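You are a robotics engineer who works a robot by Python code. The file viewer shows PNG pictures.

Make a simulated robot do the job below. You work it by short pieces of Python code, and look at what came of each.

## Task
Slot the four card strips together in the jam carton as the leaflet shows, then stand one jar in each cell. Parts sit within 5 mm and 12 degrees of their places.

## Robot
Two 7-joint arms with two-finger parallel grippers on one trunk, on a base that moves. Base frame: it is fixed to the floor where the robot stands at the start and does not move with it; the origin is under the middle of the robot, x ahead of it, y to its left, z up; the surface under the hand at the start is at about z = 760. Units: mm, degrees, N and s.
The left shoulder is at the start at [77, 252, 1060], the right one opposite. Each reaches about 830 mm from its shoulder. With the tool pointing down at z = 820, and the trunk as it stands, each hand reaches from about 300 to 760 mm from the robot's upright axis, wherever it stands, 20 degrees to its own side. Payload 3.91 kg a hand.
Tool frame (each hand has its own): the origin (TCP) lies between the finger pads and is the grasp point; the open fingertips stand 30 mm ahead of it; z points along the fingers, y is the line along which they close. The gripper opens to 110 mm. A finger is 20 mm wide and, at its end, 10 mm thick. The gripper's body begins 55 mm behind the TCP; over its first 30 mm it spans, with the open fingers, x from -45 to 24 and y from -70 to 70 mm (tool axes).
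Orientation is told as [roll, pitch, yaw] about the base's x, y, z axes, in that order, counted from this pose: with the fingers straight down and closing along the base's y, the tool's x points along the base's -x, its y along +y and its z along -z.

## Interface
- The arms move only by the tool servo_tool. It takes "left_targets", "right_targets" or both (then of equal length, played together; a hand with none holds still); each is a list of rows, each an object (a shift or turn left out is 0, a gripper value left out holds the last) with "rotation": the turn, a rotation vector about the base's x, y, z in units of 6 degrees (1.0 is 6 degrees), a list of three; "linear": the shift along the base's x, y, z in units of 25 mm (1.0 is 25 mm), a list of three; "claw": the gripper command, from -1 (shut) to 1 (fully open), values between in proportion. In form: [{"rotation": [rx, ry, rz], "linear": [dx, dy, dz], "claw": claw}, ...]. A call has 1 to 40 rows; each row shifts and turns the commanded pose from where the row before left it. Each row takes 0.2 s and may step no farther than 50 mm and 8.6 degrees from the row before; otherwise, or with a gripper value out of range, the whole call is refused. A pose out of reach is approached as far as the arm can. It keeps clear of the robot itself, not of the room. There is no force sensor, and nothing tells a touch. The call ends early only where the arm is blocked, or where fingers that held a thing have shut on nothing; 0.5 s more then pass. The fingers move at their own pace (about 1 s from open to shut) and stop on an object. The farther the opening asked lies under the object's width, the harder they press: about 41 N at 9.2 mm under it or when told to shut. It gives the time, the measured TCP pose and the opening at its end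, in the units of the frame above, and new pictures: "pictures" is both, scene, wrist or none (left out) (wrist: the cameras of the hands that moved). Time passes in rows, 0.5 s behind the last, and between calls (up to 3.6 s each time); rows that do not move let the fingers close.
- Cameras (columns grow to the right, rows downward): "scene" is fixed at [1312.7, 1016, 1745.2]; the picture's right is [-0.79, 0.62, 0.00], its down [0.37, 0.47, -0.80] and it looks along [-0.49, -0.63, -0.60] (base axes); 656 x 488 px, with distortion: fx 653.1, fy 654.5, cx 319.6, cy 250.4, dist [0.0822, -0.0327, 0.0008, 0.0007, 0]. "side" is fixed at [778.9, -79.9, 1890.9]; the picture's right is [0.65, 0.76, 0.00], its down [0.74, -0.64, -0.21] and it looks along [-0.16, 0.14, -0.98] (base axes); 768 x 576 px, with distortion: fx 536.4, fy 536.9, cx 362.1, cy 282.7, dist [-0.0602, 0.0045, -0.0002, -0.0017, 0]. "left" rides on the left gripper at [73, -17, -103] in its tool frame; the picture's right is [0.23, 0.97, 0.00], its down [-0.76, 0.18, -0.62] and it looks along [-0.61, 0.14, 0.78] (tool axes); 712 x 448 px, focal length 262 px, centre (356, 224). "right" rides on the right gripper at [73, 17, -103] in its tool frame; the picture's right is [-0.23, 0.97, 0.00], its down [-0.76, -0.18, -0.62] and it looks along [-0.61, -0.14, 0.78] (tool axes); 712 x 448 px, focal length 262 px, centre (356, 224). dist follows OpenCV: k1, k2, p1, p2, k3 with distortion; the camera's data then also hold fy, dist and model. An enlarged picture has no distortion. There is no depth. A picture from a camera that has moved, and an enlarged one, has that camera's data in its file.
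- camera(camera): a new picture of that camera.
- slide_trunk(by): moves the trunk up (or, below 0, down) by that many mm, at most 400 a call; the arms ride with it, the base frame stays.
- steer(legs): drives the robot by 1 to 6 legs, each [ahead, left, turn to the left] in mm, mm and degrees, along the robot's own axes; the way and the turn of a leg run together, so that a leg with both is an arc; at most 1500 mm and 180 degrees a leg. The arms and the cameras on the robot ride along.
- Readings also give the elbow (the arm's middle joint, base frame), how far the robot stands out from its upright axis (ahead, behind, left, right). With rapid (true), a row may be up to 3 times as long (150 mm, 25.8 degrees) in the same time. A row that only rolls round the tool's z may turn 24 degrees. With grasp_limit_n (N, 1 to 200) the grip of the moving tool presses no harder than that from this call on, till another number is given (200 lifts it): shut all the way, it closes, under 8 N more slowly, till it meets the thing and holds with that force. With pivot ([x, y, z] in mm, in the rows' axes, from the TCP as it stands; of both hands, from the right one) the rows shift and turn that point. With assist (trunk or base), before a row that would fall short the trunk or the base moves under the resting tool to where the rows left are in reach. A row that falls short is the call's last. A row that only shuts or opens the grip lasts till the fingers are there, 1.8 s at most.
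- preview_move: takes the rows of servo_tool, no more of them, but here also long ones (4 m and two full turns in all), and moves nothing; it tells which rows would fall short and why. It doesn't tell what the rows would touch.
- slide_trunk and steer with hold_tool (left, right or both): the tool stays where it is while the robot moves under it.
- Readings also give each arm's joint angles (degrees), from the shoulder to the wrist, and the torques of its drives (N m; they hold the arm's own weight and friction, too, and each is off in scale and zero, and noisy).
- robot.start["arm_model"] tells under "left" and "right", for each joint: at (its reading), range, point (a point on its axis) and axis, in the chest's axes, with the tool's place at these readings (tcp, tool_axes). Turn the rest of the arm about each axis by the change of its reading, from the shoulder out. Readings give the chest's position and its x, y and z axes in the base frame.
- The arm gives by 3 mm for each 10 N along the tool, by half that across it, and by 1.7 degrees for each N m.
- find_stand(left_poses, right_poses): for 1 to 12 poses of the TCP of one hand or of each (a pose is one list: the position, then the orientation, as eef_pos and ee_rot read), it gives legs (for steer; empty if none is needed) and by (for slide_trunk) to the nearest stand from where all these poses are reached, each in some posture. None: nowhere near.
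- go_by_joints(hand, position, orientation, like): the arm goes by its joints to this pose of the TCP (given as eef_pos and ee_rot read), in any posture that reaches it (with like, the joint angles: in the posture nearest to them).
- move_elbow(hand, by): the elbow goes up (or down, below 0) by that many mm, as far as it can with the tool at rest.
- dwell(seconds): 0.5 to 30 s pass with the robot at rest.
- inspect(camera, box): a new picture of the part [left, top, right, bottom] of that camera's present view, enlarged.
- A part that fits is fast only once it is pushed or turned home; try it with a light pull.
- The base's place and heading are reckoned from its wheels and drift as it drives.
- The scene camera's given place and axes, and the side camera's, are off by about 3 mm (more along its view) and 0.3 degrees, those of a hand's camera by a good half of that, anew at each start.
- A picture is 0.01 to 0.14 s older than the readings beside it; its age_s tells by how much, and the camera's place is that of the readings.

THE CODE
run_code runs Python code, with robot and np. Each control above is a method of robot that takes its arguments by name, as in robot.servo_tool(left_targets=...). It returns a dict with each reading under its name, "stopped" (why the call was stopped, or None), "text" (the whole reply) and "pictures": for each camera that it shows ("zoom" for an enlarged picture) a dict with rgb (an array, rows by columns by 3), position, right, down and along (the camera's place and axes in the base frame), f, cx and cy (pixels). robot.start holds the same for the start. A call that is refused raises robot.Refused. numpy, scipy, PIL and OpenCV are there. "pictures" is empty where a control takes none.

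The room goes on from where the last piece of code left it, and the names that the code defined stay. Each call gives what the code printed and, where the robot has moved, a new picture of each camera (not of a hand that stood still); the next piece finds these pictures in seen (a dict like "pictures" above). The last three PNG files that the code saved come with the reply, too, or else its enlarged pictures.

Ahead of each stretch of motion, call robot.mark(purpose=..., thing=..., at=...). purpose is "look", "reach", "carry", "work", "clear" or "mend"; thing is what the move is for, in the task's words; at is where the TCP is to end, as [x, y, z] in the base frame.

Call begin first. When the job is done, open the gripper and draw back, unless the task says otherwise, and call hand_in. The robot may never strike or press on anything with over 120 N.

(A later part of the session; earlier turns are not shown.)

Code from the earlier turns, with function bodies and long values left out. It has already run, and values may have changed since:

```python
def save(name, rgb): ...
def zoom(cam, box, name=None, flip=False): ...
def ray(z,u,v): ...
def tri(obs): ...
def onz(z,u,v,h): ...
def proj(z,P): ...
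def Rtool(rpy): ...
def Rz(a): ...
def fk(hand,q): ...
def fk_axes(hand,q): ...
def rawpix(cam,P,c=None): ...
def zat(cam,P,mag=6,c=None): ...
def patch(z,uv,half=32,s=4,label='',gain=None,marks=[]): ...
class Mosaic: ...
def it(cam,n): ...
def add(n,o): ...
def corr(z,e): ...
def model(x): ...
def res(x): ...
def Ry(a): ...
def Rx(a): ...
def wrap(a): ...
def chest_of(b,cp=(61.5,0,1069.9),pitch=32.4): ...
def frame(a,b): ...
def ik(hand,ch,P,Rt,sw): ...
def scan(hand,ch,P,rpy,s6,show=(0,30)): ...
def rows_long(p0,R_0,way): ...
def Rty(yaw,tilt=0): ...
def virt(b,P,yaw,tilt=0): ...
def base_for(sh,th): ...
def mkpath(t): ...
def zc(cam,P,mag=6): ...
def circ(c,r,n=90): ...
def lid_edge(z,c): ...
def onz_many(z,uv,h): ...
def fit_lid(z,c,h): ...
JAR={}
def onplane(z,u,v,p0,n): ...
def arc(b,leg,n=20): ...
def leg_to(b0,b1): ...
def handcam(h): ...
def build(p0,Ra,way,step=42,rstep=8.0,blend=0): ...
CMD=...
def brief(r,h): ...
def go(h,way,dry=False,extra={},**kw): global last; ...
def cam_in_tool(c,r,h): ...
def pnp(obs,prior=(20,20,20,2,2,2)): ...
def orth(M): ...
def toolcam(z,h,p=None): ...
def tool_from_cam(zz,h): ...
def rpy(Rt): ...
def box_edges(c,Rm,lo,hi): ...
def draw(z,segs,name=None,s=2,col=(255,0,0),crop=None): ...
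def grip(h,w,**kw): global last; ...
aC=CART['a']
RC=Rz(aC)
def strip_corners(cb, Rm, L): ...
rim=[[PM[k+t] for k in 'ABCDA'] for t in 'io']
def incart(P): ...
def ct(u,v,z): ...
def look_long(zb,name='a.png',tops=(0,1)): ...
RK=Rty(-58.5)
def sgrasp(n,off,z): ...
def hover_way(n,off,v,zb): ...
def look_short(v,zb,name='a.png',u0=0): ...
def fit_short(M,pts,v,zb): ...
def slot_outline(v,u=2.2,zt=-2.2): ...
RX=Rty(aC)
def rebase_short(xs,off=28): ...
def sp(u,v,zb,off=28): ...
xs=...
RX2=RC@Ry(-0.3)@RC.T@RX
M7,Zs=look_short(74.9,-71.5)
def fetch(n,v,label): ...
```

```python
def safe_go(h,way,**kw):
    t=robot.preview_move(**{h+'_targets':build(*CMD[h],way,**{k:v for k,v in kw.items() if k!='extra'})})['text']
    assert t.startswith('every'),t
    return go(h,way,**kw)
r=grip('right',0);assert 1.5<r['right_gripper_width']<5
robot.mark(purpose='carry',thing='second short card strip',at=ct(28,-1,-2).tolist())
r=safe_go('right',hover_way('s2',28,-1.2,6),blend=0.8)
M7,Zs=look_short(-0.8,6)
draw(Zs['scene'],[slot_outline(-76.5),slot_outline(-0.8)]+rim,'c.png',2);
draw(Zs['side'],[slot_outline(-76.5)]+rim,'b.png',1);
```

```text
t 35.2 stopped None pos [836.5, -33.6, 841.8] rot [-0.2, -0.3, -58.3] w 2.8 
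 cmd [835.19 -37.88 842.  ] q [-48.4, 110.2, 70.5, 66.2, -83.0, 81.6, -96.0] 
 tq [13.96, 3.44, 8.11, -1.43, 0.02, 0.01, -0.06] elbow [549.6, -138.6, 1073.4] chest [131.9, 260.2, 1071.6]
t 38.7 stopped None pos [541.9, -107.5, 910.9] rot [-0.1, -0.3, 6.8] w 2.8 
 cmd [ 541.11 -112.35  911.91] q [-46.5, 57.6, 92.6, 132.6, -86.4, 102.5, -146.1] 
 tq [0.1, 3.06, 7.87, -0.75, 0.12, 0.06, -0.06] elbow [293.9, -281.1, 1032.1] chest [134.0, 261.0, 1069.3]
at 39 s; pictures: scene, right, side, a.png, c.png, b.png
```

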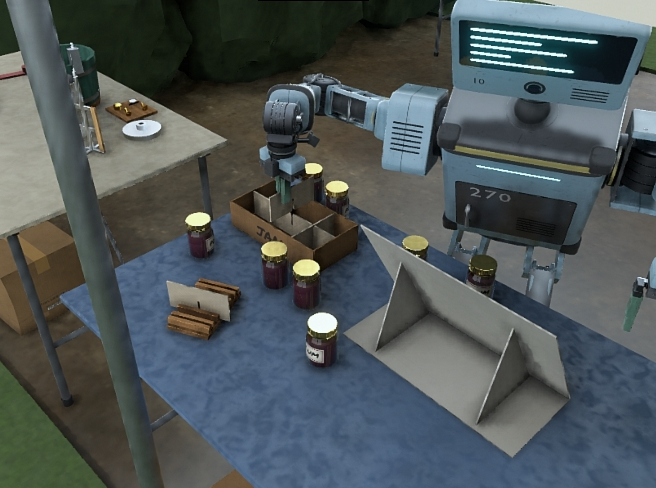

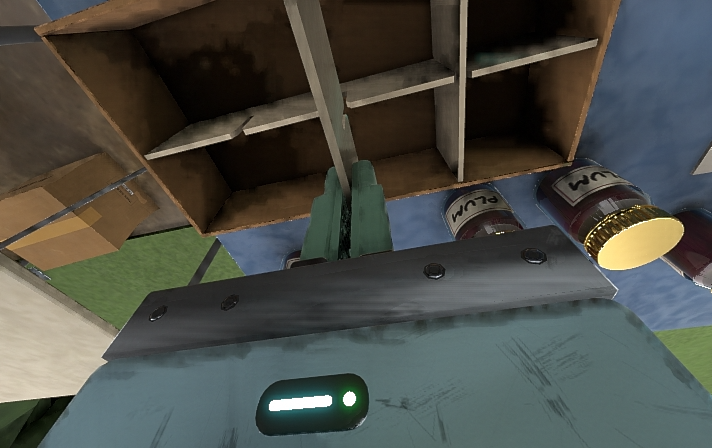

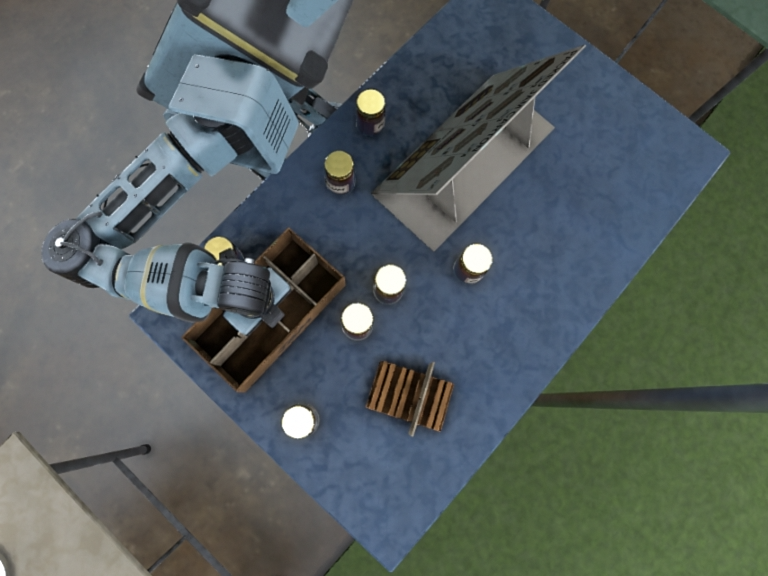

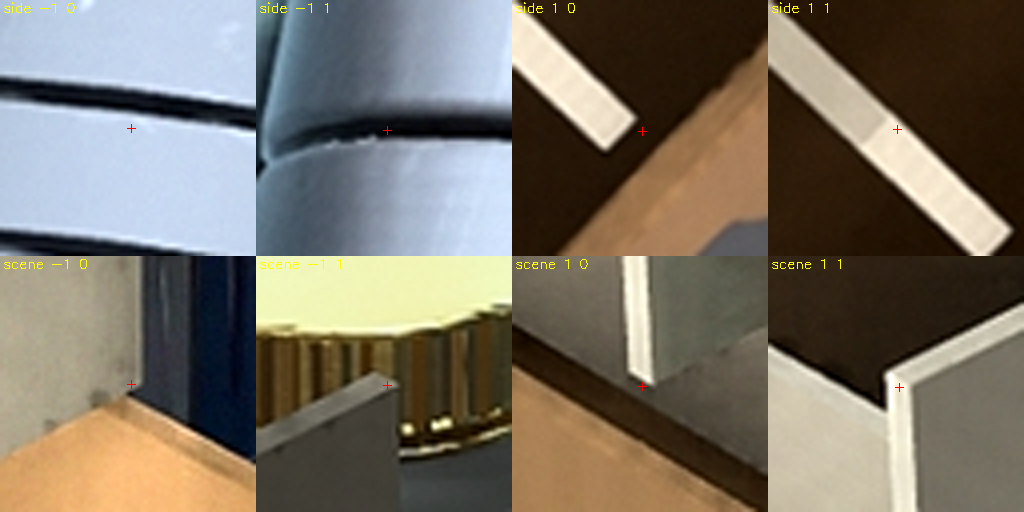

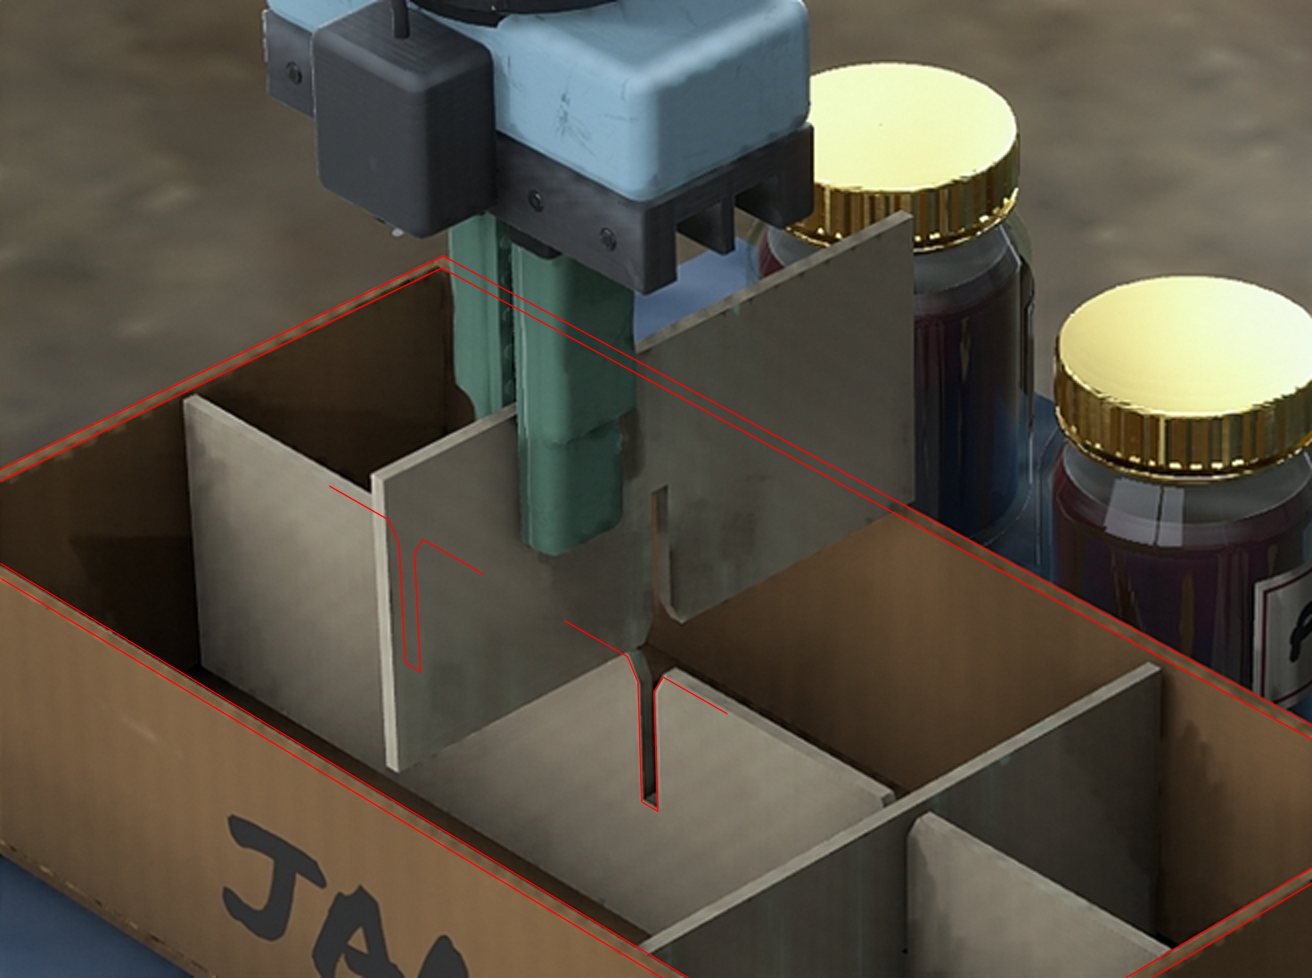

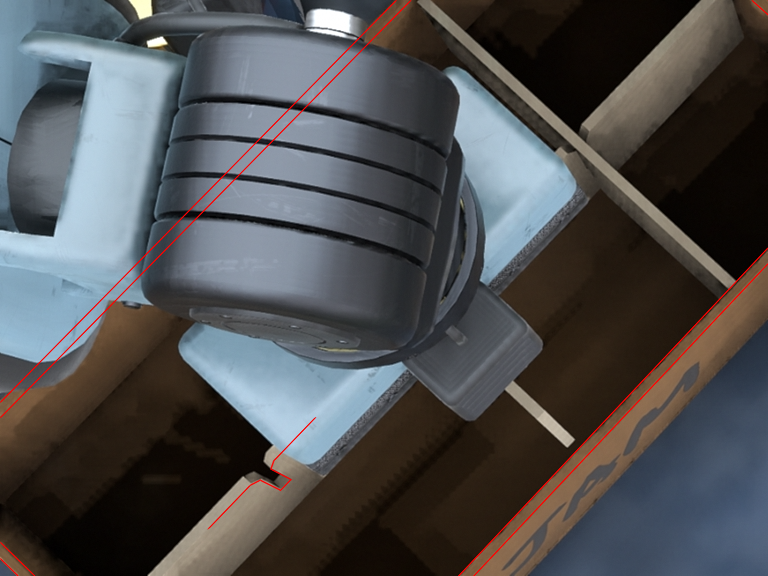

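```python
xs=fit_short(M7,[((1,1,0),(637,119)),((1,1,1),(891,115)),((1,-1,0),(606,152)),((1,-1,1),(860,147)),((-1,1,0),(141,385)),((-1,1,1),(398,384)),((1,1,0),(655,386)),((1,1,1),(912,387)),((1,-1,0),(629,372)),((1,-1,1),(885,373)),((-1,-1,1),(374,371))],-1,6)
assert abs(xs[0])<2 and abs(xs[1]+0.8)<2
rebase_short(xs)
r=go('right',[(sp(0.1,-0.7,3),RX,None,3.5),(sp(0.1,-0.7,-7),RX,None,4)])
M7,Zs=look_short(-0.8,-7)
```

```text
bottom middle u,v,z [-1.09 -0.37  5.78] turn about u,v,z [-0.08 -0.02  0.02] rms 0.27
t 39.9 stopped None pos [543.2, -107.9, 898.1] rot [-0.1, -0.3, 6.8] w 2.8 
 cmd [ 541.15 -111.84  898.91] q [-46.7, 57.2, 90.0, 132.5, -88.3, 100.4, -146.6] 
 tq [-0.72, 2.71, 7.69, -0.8, -0.08, -0.08, -0.16] elbow [291.6, -284.2, 1030.1] chest [134.0, 261.1, 1069.3]
at 40 s; pictures: scene, right, side, b.png, c.png, a.png
```

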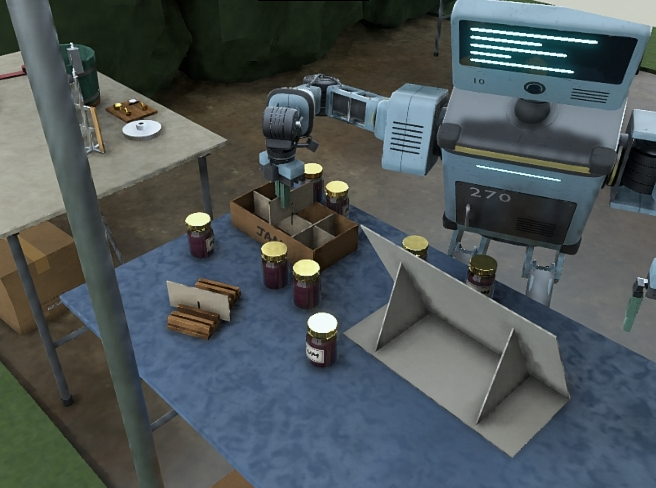

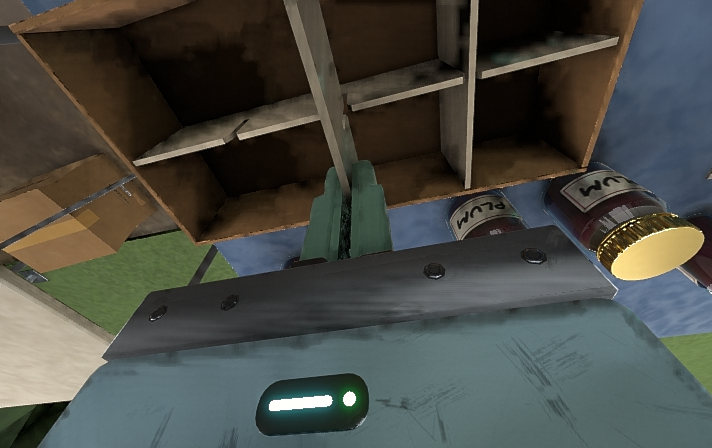

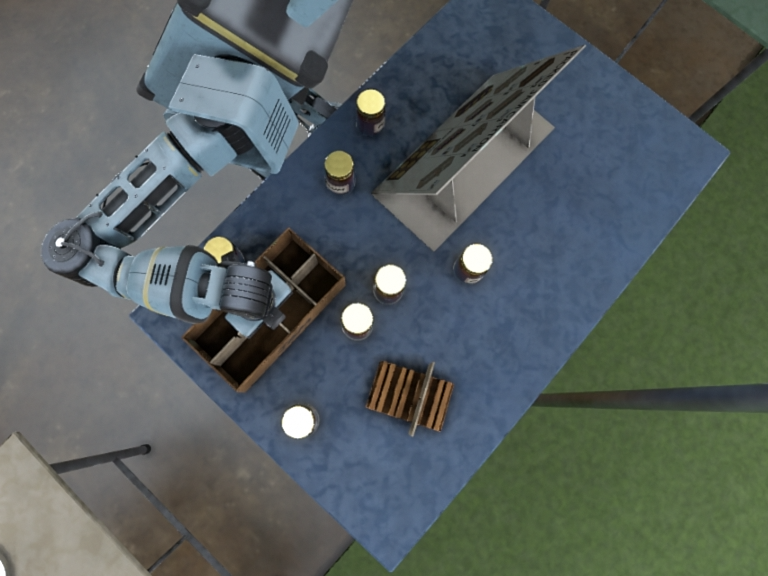

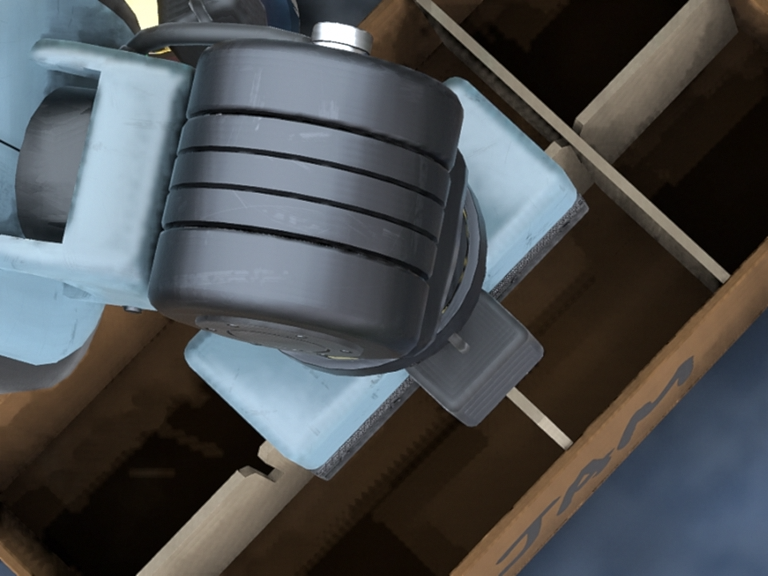

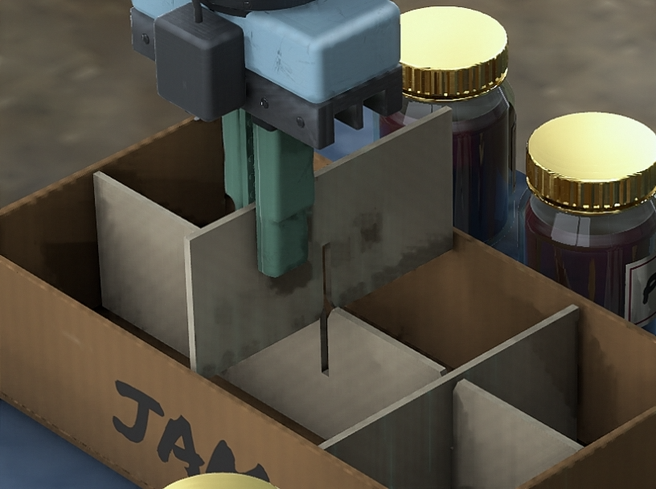

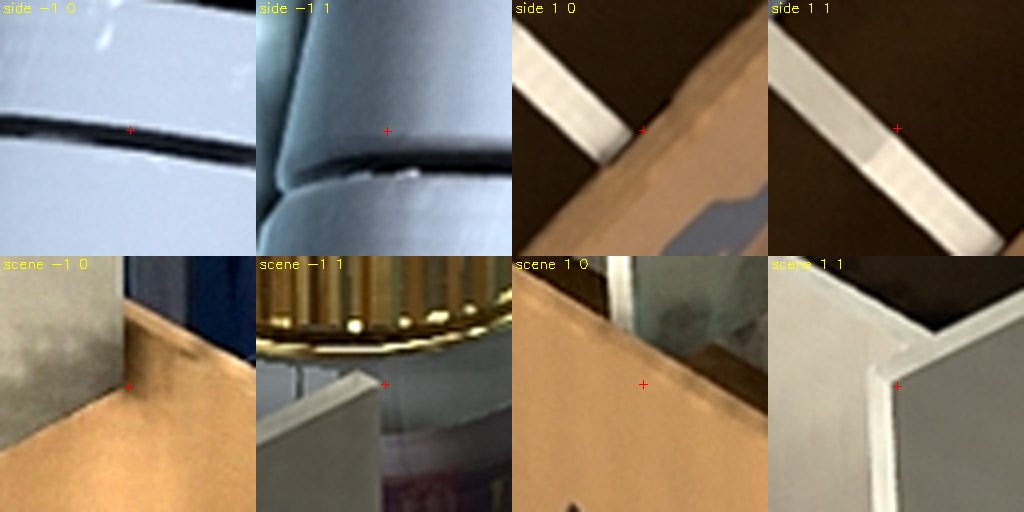

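```python
r=go('right',[(sp(0.1,-0.4,-28),RX,None,10),(sp(0.1,-0.4,-44),RX,None,6),(sp(0.1,-0.4,-64),RX,None,10),(sp(0.1,-0.4,-73.3),RX,None,4.5)])
M7,Zs=look_short(-0.8,-71.8)
```

```text
t 41.9 stopped None pos [542.3, -107.9, 834.7] rot [-0.1, -0.3, 6.8] w 2.8 
 cmd [ 541.11 -111.54  832.61] q [-47.8, 56.2, 77.3, 132.3, -97.2, 90.1, -147.4] 
 tq [-1.8, 3.02, 5.93, -0.43, -0.05, -0.15, -0.07] elbow [285.1, -280.4, 1024.1] chest [133.6, 261.3, 1069.4]
at 42 s; pictures: scene, right, side, b.png, c.png, a.png
```

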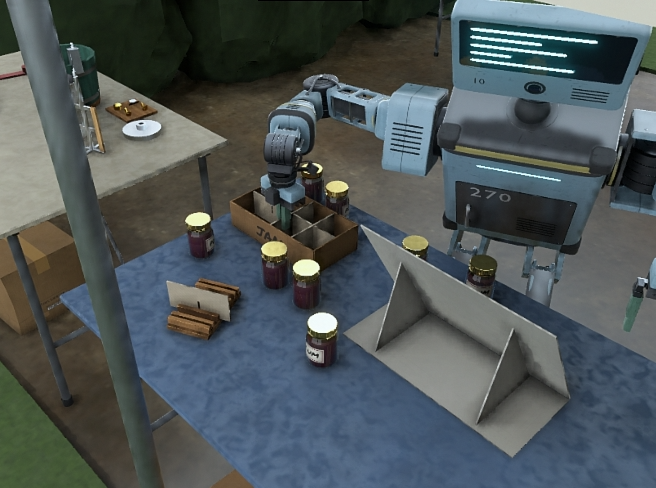

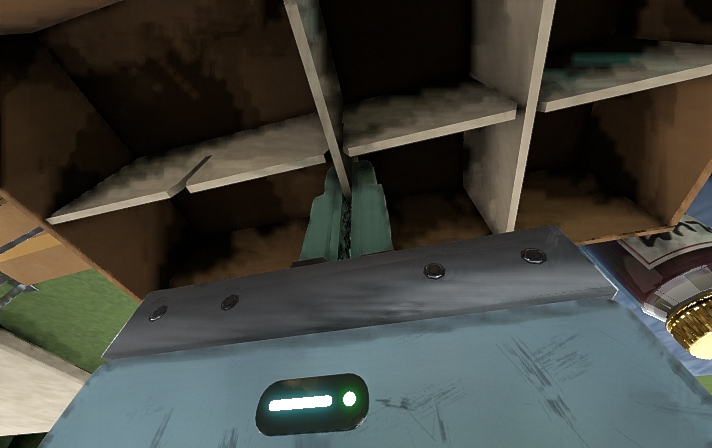

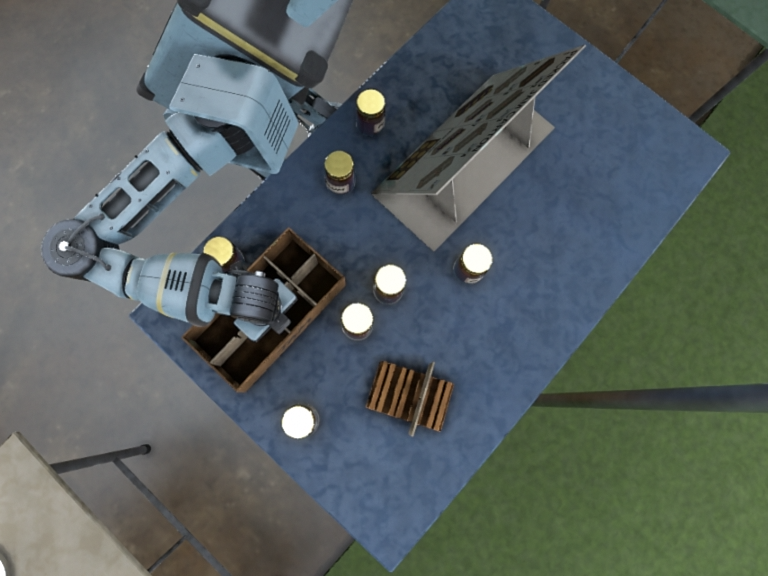

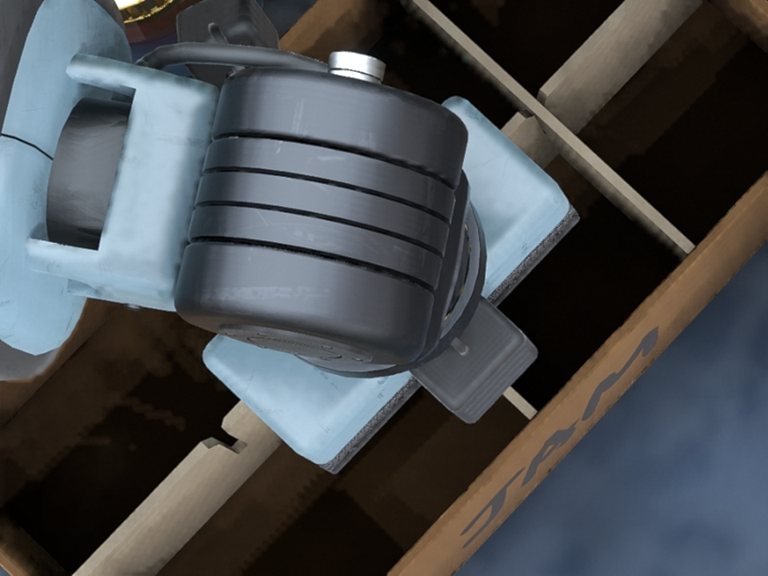

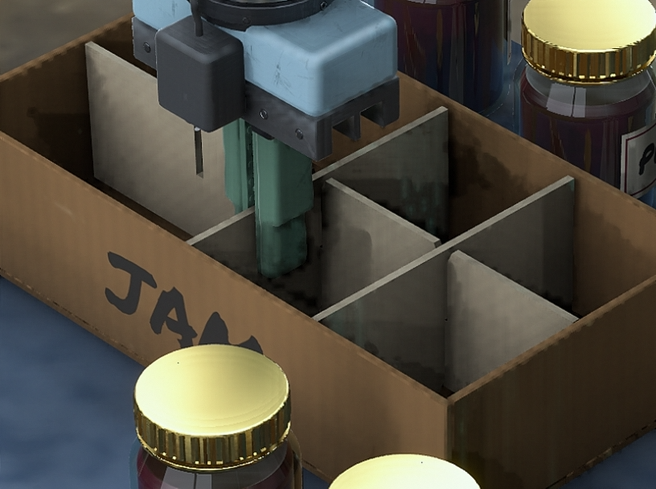

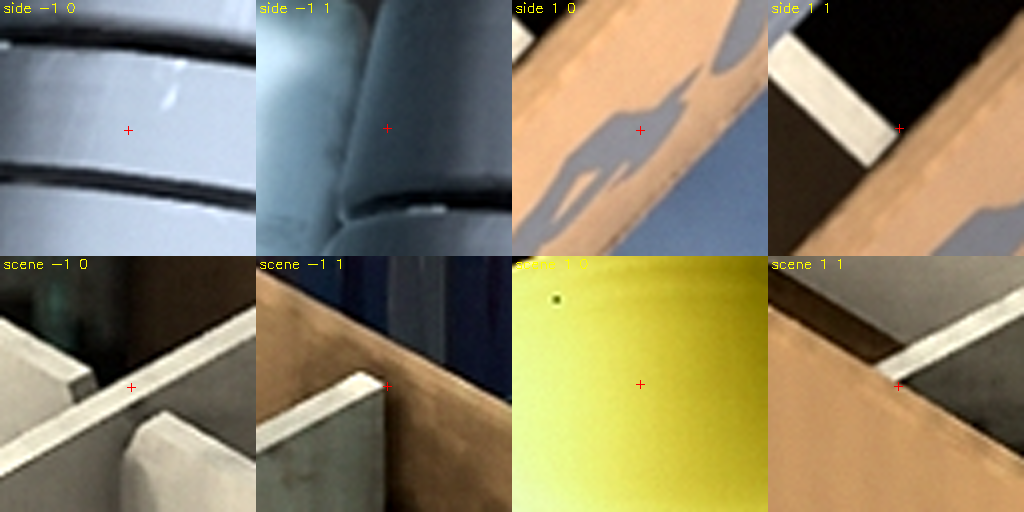

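```python
robot.mark(purpose='clear',thing='second short card strip',at=ct(28,-1,80).tolist())
r=grip('right',26)
CMD['right'][0]=CMD['right'][0]+RC@[0.5,0,0.5]
zf=fetch('s1',-0.6,'third short card strip')
go('right',hover_way('s1',28,-76.6,6)+[(sp(0,-76.6,-73),RX)],dry=True,blend=0.8)
```

```text
t 42.7 stopped None pos [542.4, -108.0, 831.7] rot [-0.1, -0.3, 6.8] w 26.1 
 cmd [ 541.11 -111.54  832.61] q [-47.8, 56.2, 77.0, 132.3, -97.5, 89.8, -147.3] 
 tq [-0.56, 2.67, 7.98, 0.76, 0.06, 0.05, -0.04] elbow [285.1, -280.4, 1024.1] chest [133.9, 261.1, 1069.3]
every row is in reach
t 46.3 stopped None pos [871.3, -14.5, 841.0] rot [0.0, -0.4, -58.4] w 26.1 
 cmd [869.33 -16.95 842.  ] q [-51.9, 119.1, 72.5, 52.4, -80.5, 81.9, -100.7] 
 tq [15.72, 1.56, 6.85, -1.62, 0.03, -0.07, -0.07] elbow [575.3, -95.0, 1069.6] chest [132.4, 260.9, 1071.2]
17 rows: every row is in reach
at 46 s; pictures: scene, right, side, b.png
```

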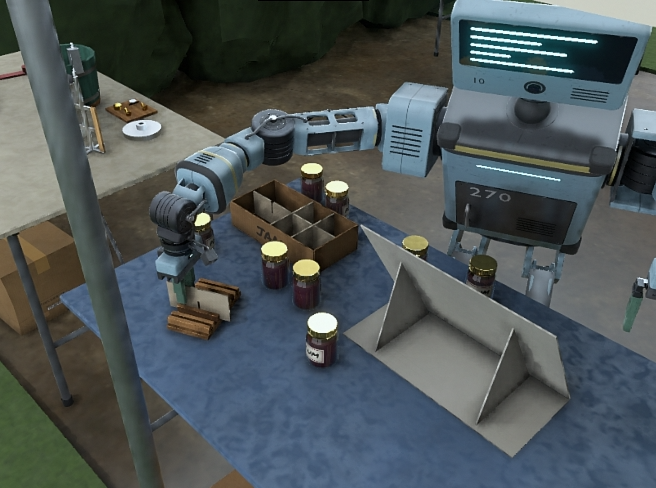

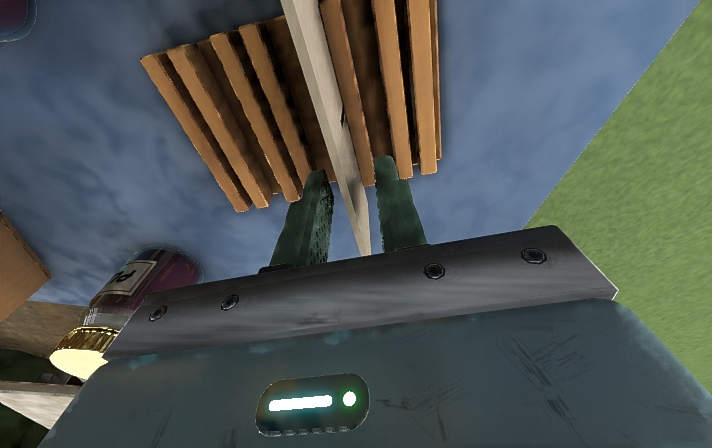

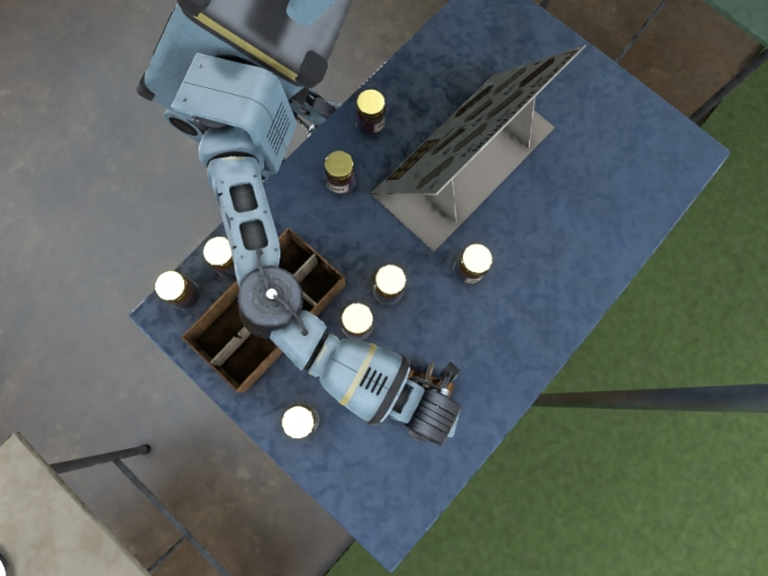

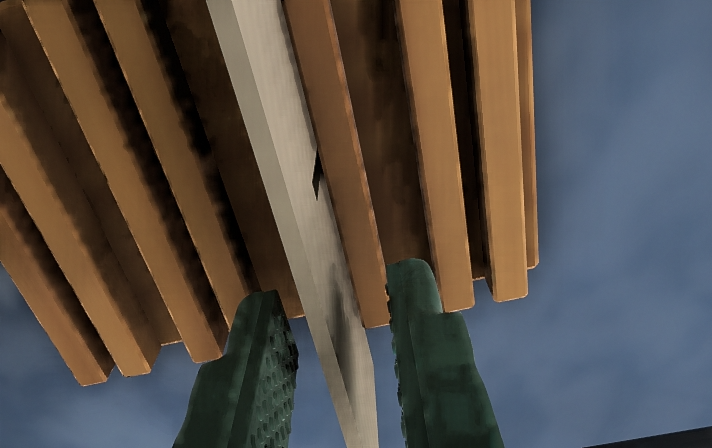

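```python
r=grip('right',0);assert 1.5<r['right_gripper_width']<5
robot.mark(purpose='carry',thing='third short card strip',at=ct(28,-76.5,-2).tolist())
r=safe_go('right',hover_way('s1',28,-76.6,6),blend=0.8)
M7,Zs=look_short(-76.5,6)
draw(Zs['scene'],[slot_outline(-76.5)]+rim,'c.png',2);
draw(Zs['side'],rim,'b.png',1);
```

```text
t 47.7 stopped None pos [871.1, -14.6, 841.0] rot [0.0, -0.4, -58.4] w 2.5 
 cmd [869.33 -16.95 842.  ] q [-51.9, 119.1, 72.5, 52.5, -80.5, 81.9, -100.7] 
 tq [16.3, 2.38, 6.93, -1.81, 0.06, -0.02, -0.06] elbow [575.3, -95.0, 1069.6] chest [132.3, 260.9, 1071.2]
t 51.2 stopped None pos [550.6, -184.6, 910.8] rot [0.2, -0.2, 6.9] w 2.6 
 cmd [ 550.15 -187.2   911.91] q [-47.7, 52.7, 93.7, 121.3, -89.1, 102.8, -162.5] 
 tq [-1.22, 2.98, 8.34, -0.19, 0.07, 0.06, -0.05] elbow [268.3, -280.3, 1031.3] chest [132.3, 260.9, 1071.1]
at 51 s; pictures: scene, right, side, a.png, c.png, b.png
```

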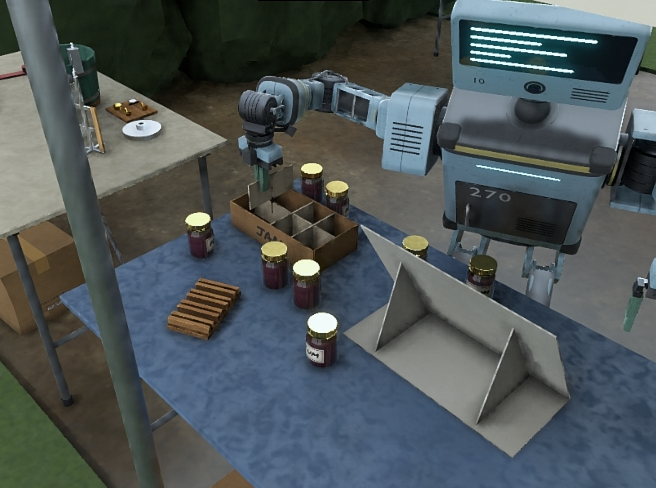

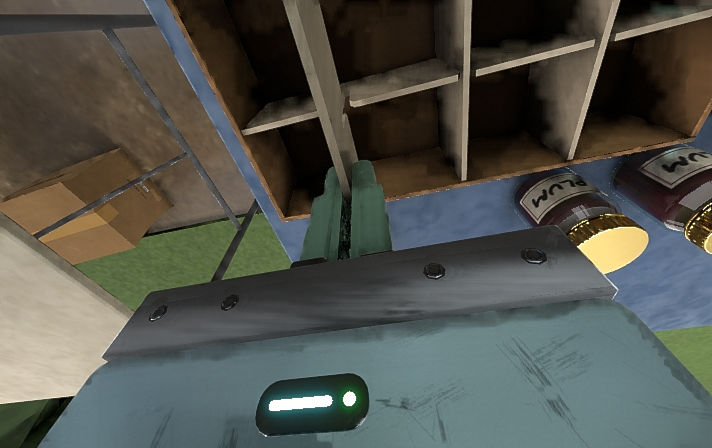

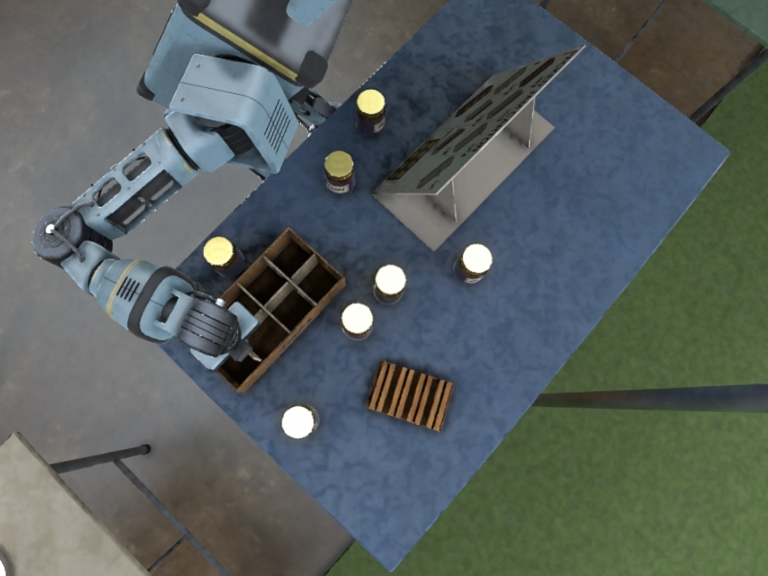

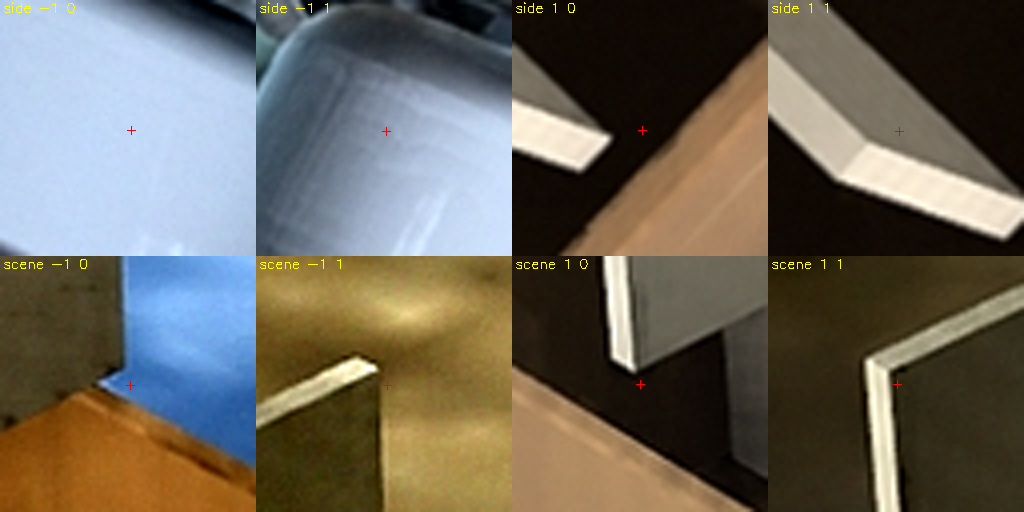

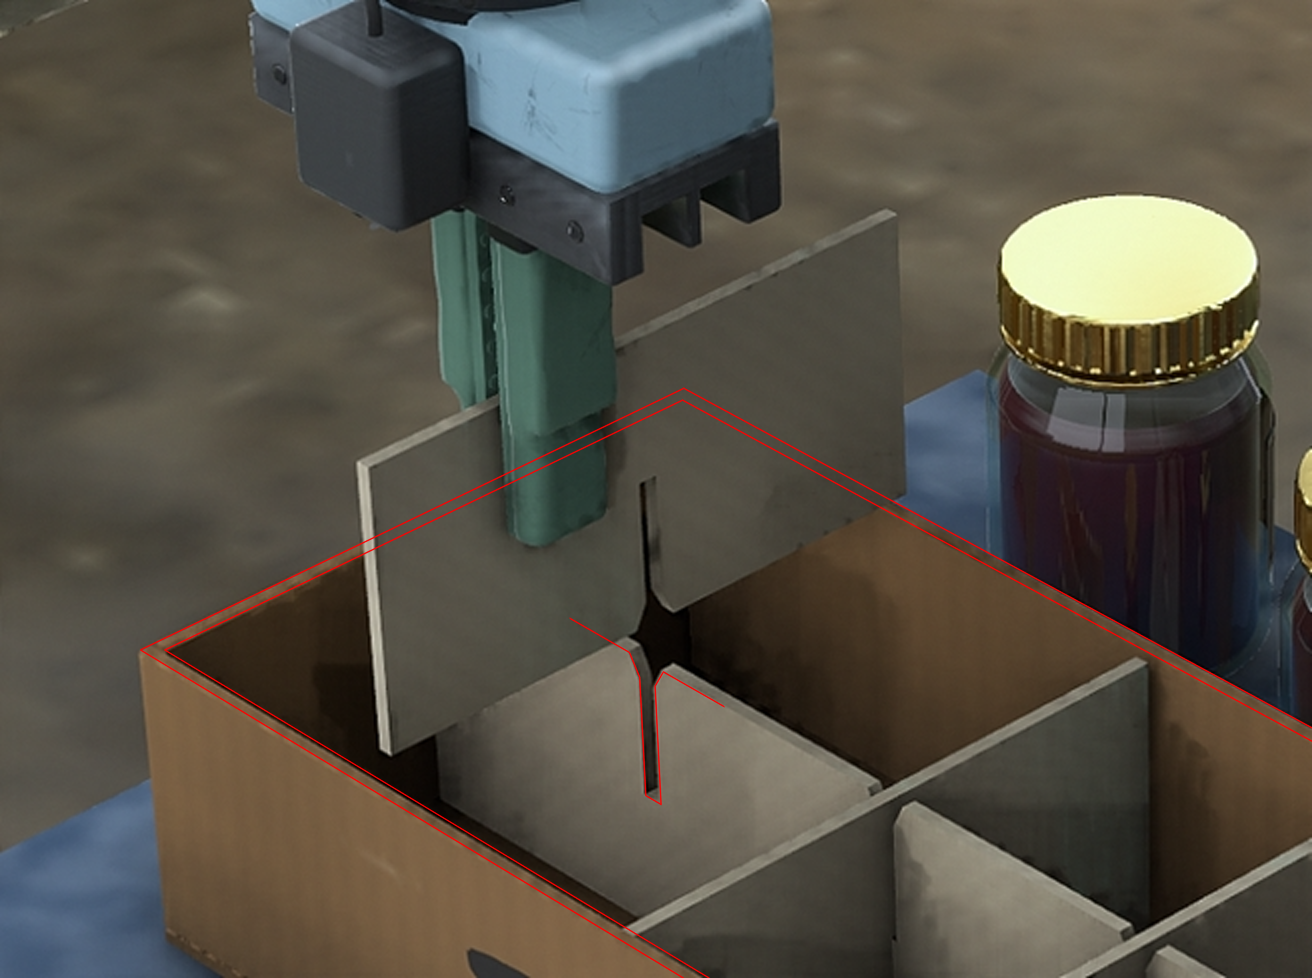

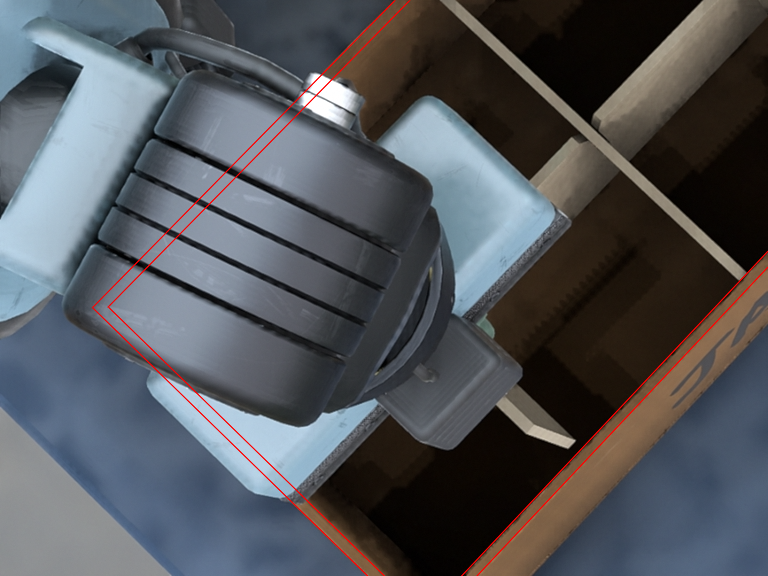

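```python
xs=fit_short(M7,[((1,1,0),(613,138)),((1,1,1),(867,143)),((1,-1,0),(582,172)),((1,-1,1),(836,177)),((-1,1,0),(124,369)),((-1,1,1),(379,370)),((1,1,0),(636,373)),((1,1,1),(889,372)),((1,-1,0),(610,359)),((1,-1,1),(863,359)),((-1,-1,1),(356,356))],-76,6)
assert abs(xs[0])<3 and abs(xs[1]+76.5)<3.5
rebase_short(xs)
r=go('right',[(sp(0.1,-76.4,3.5),RX,None,2),(sp(0.1,-76.4,-7),RX,None,4)])
M7,Zs=look_short(-76.5,-7)
```

```text
bottom middle u,v,z [ -1.21 -78.65   6.29] turn about u,v,z [0.13 0.18 0.04] rms 0.38
t 52.6 stopped None pos [551.9, -183.4, 897.7] rot [0.2, -0.2, 6.8] w 2.6 
 cmd [ 550.22 -186.99  898.91] q [-47.5, 52.5, 91.2, 121.8, -90.4, 100.7, -162.2] 
 tq [-1.35, 3.71, 8.34, -0.71, -0.03, -0.08, -0.15] elbow [264.9, -279.8, 1028.9] chest [132.3, 260.9, 1071.1]
at 53 s; pictures: scene, right, side, b.png, c.png, a.png
```

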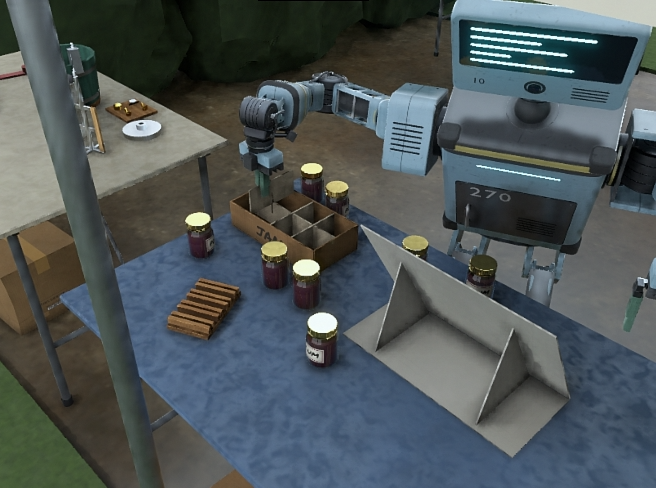

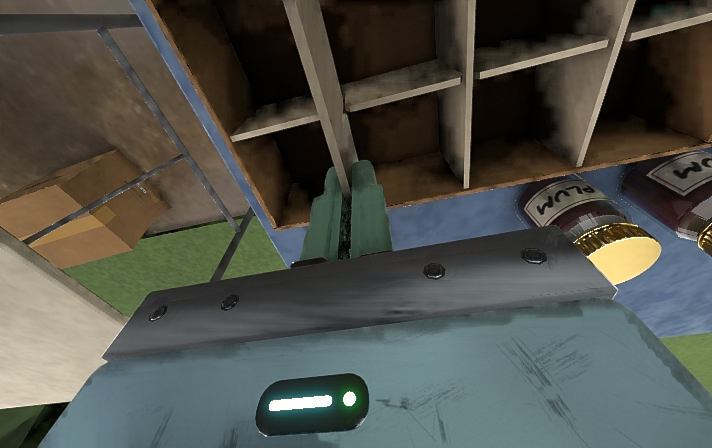

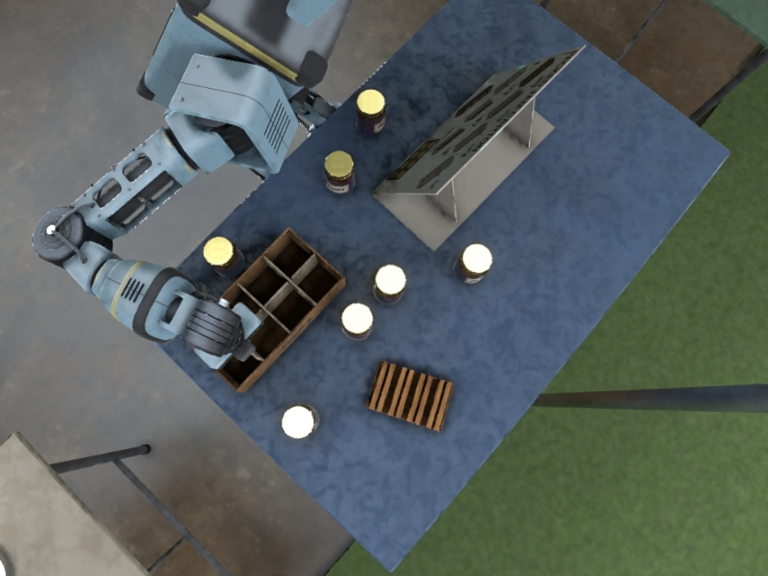

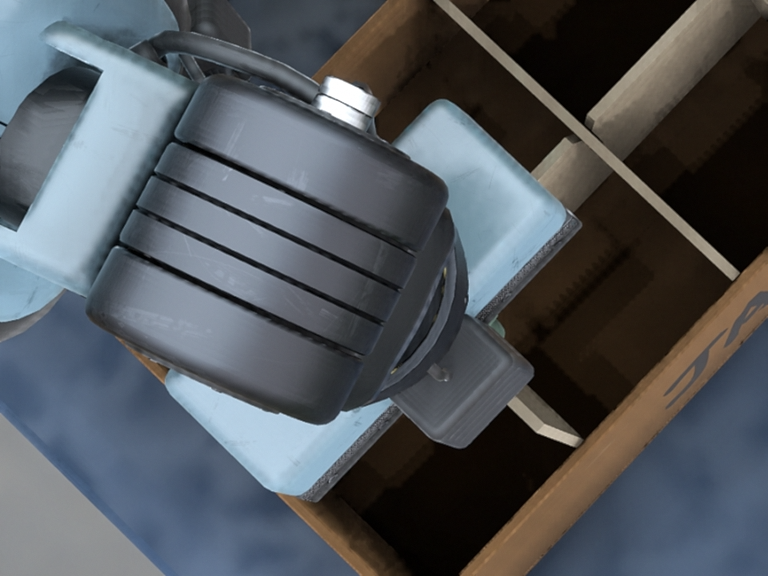

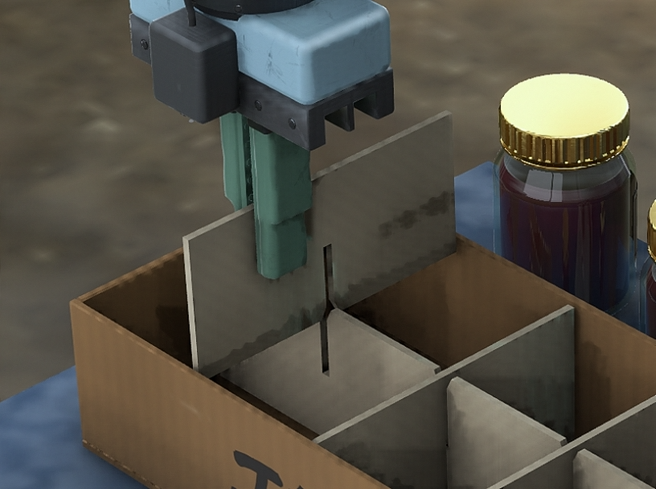

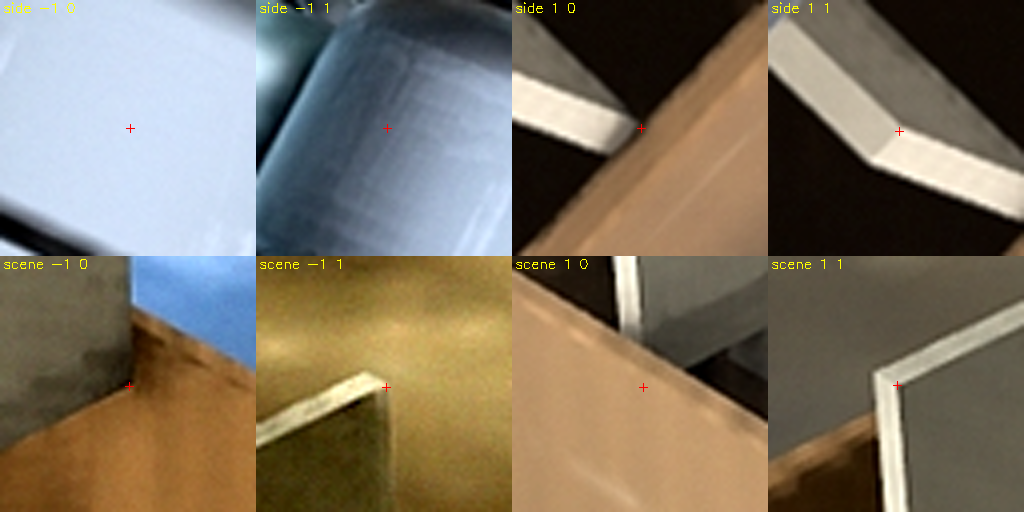

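```python
r=go('right',[(sp(0.3,-76.6,-28),RX,None,10),(sp(0.3,-76.6,-44),RX,None,6),(sp(0.3,-76.6,-64),RX,None,10),(sp(0.3,-76.6,-73.2),RX,None,4.5)])
M7,Zs=look_short(-76.5,-71.8)
z=zc('scene',JAR['j6']-[0,0,50]);j=JAR['j6']
draw(z,[circ(j,29.3),circ(j-[0,0,16],29.3),circ(j-[0,0,32],32.5),circ(j-[0,0,99],32.5)],'b.png',2,crop=[180,60,480,430]);
```

```text
t 54.5 stopped None pos [554.1, -184.0, 831.8] rot [0.2, -0.3, 6.8] w 2.6 
 cmd [ 550.44 -187.17  832.71] q [-47.0, 51.4, 79.0, 121.4, -97.0, 90.9, -163.0] 
 tq [-1.38, 3.09, 7.08, 0.76, -0.1, -0.18, -0.14] elbow [259.2, -280.7, 1019.2] chest [132.2, 261.0, 1071.1]
at 55 s; pictures: scene, right, side, c.png, a.png, b.png
```

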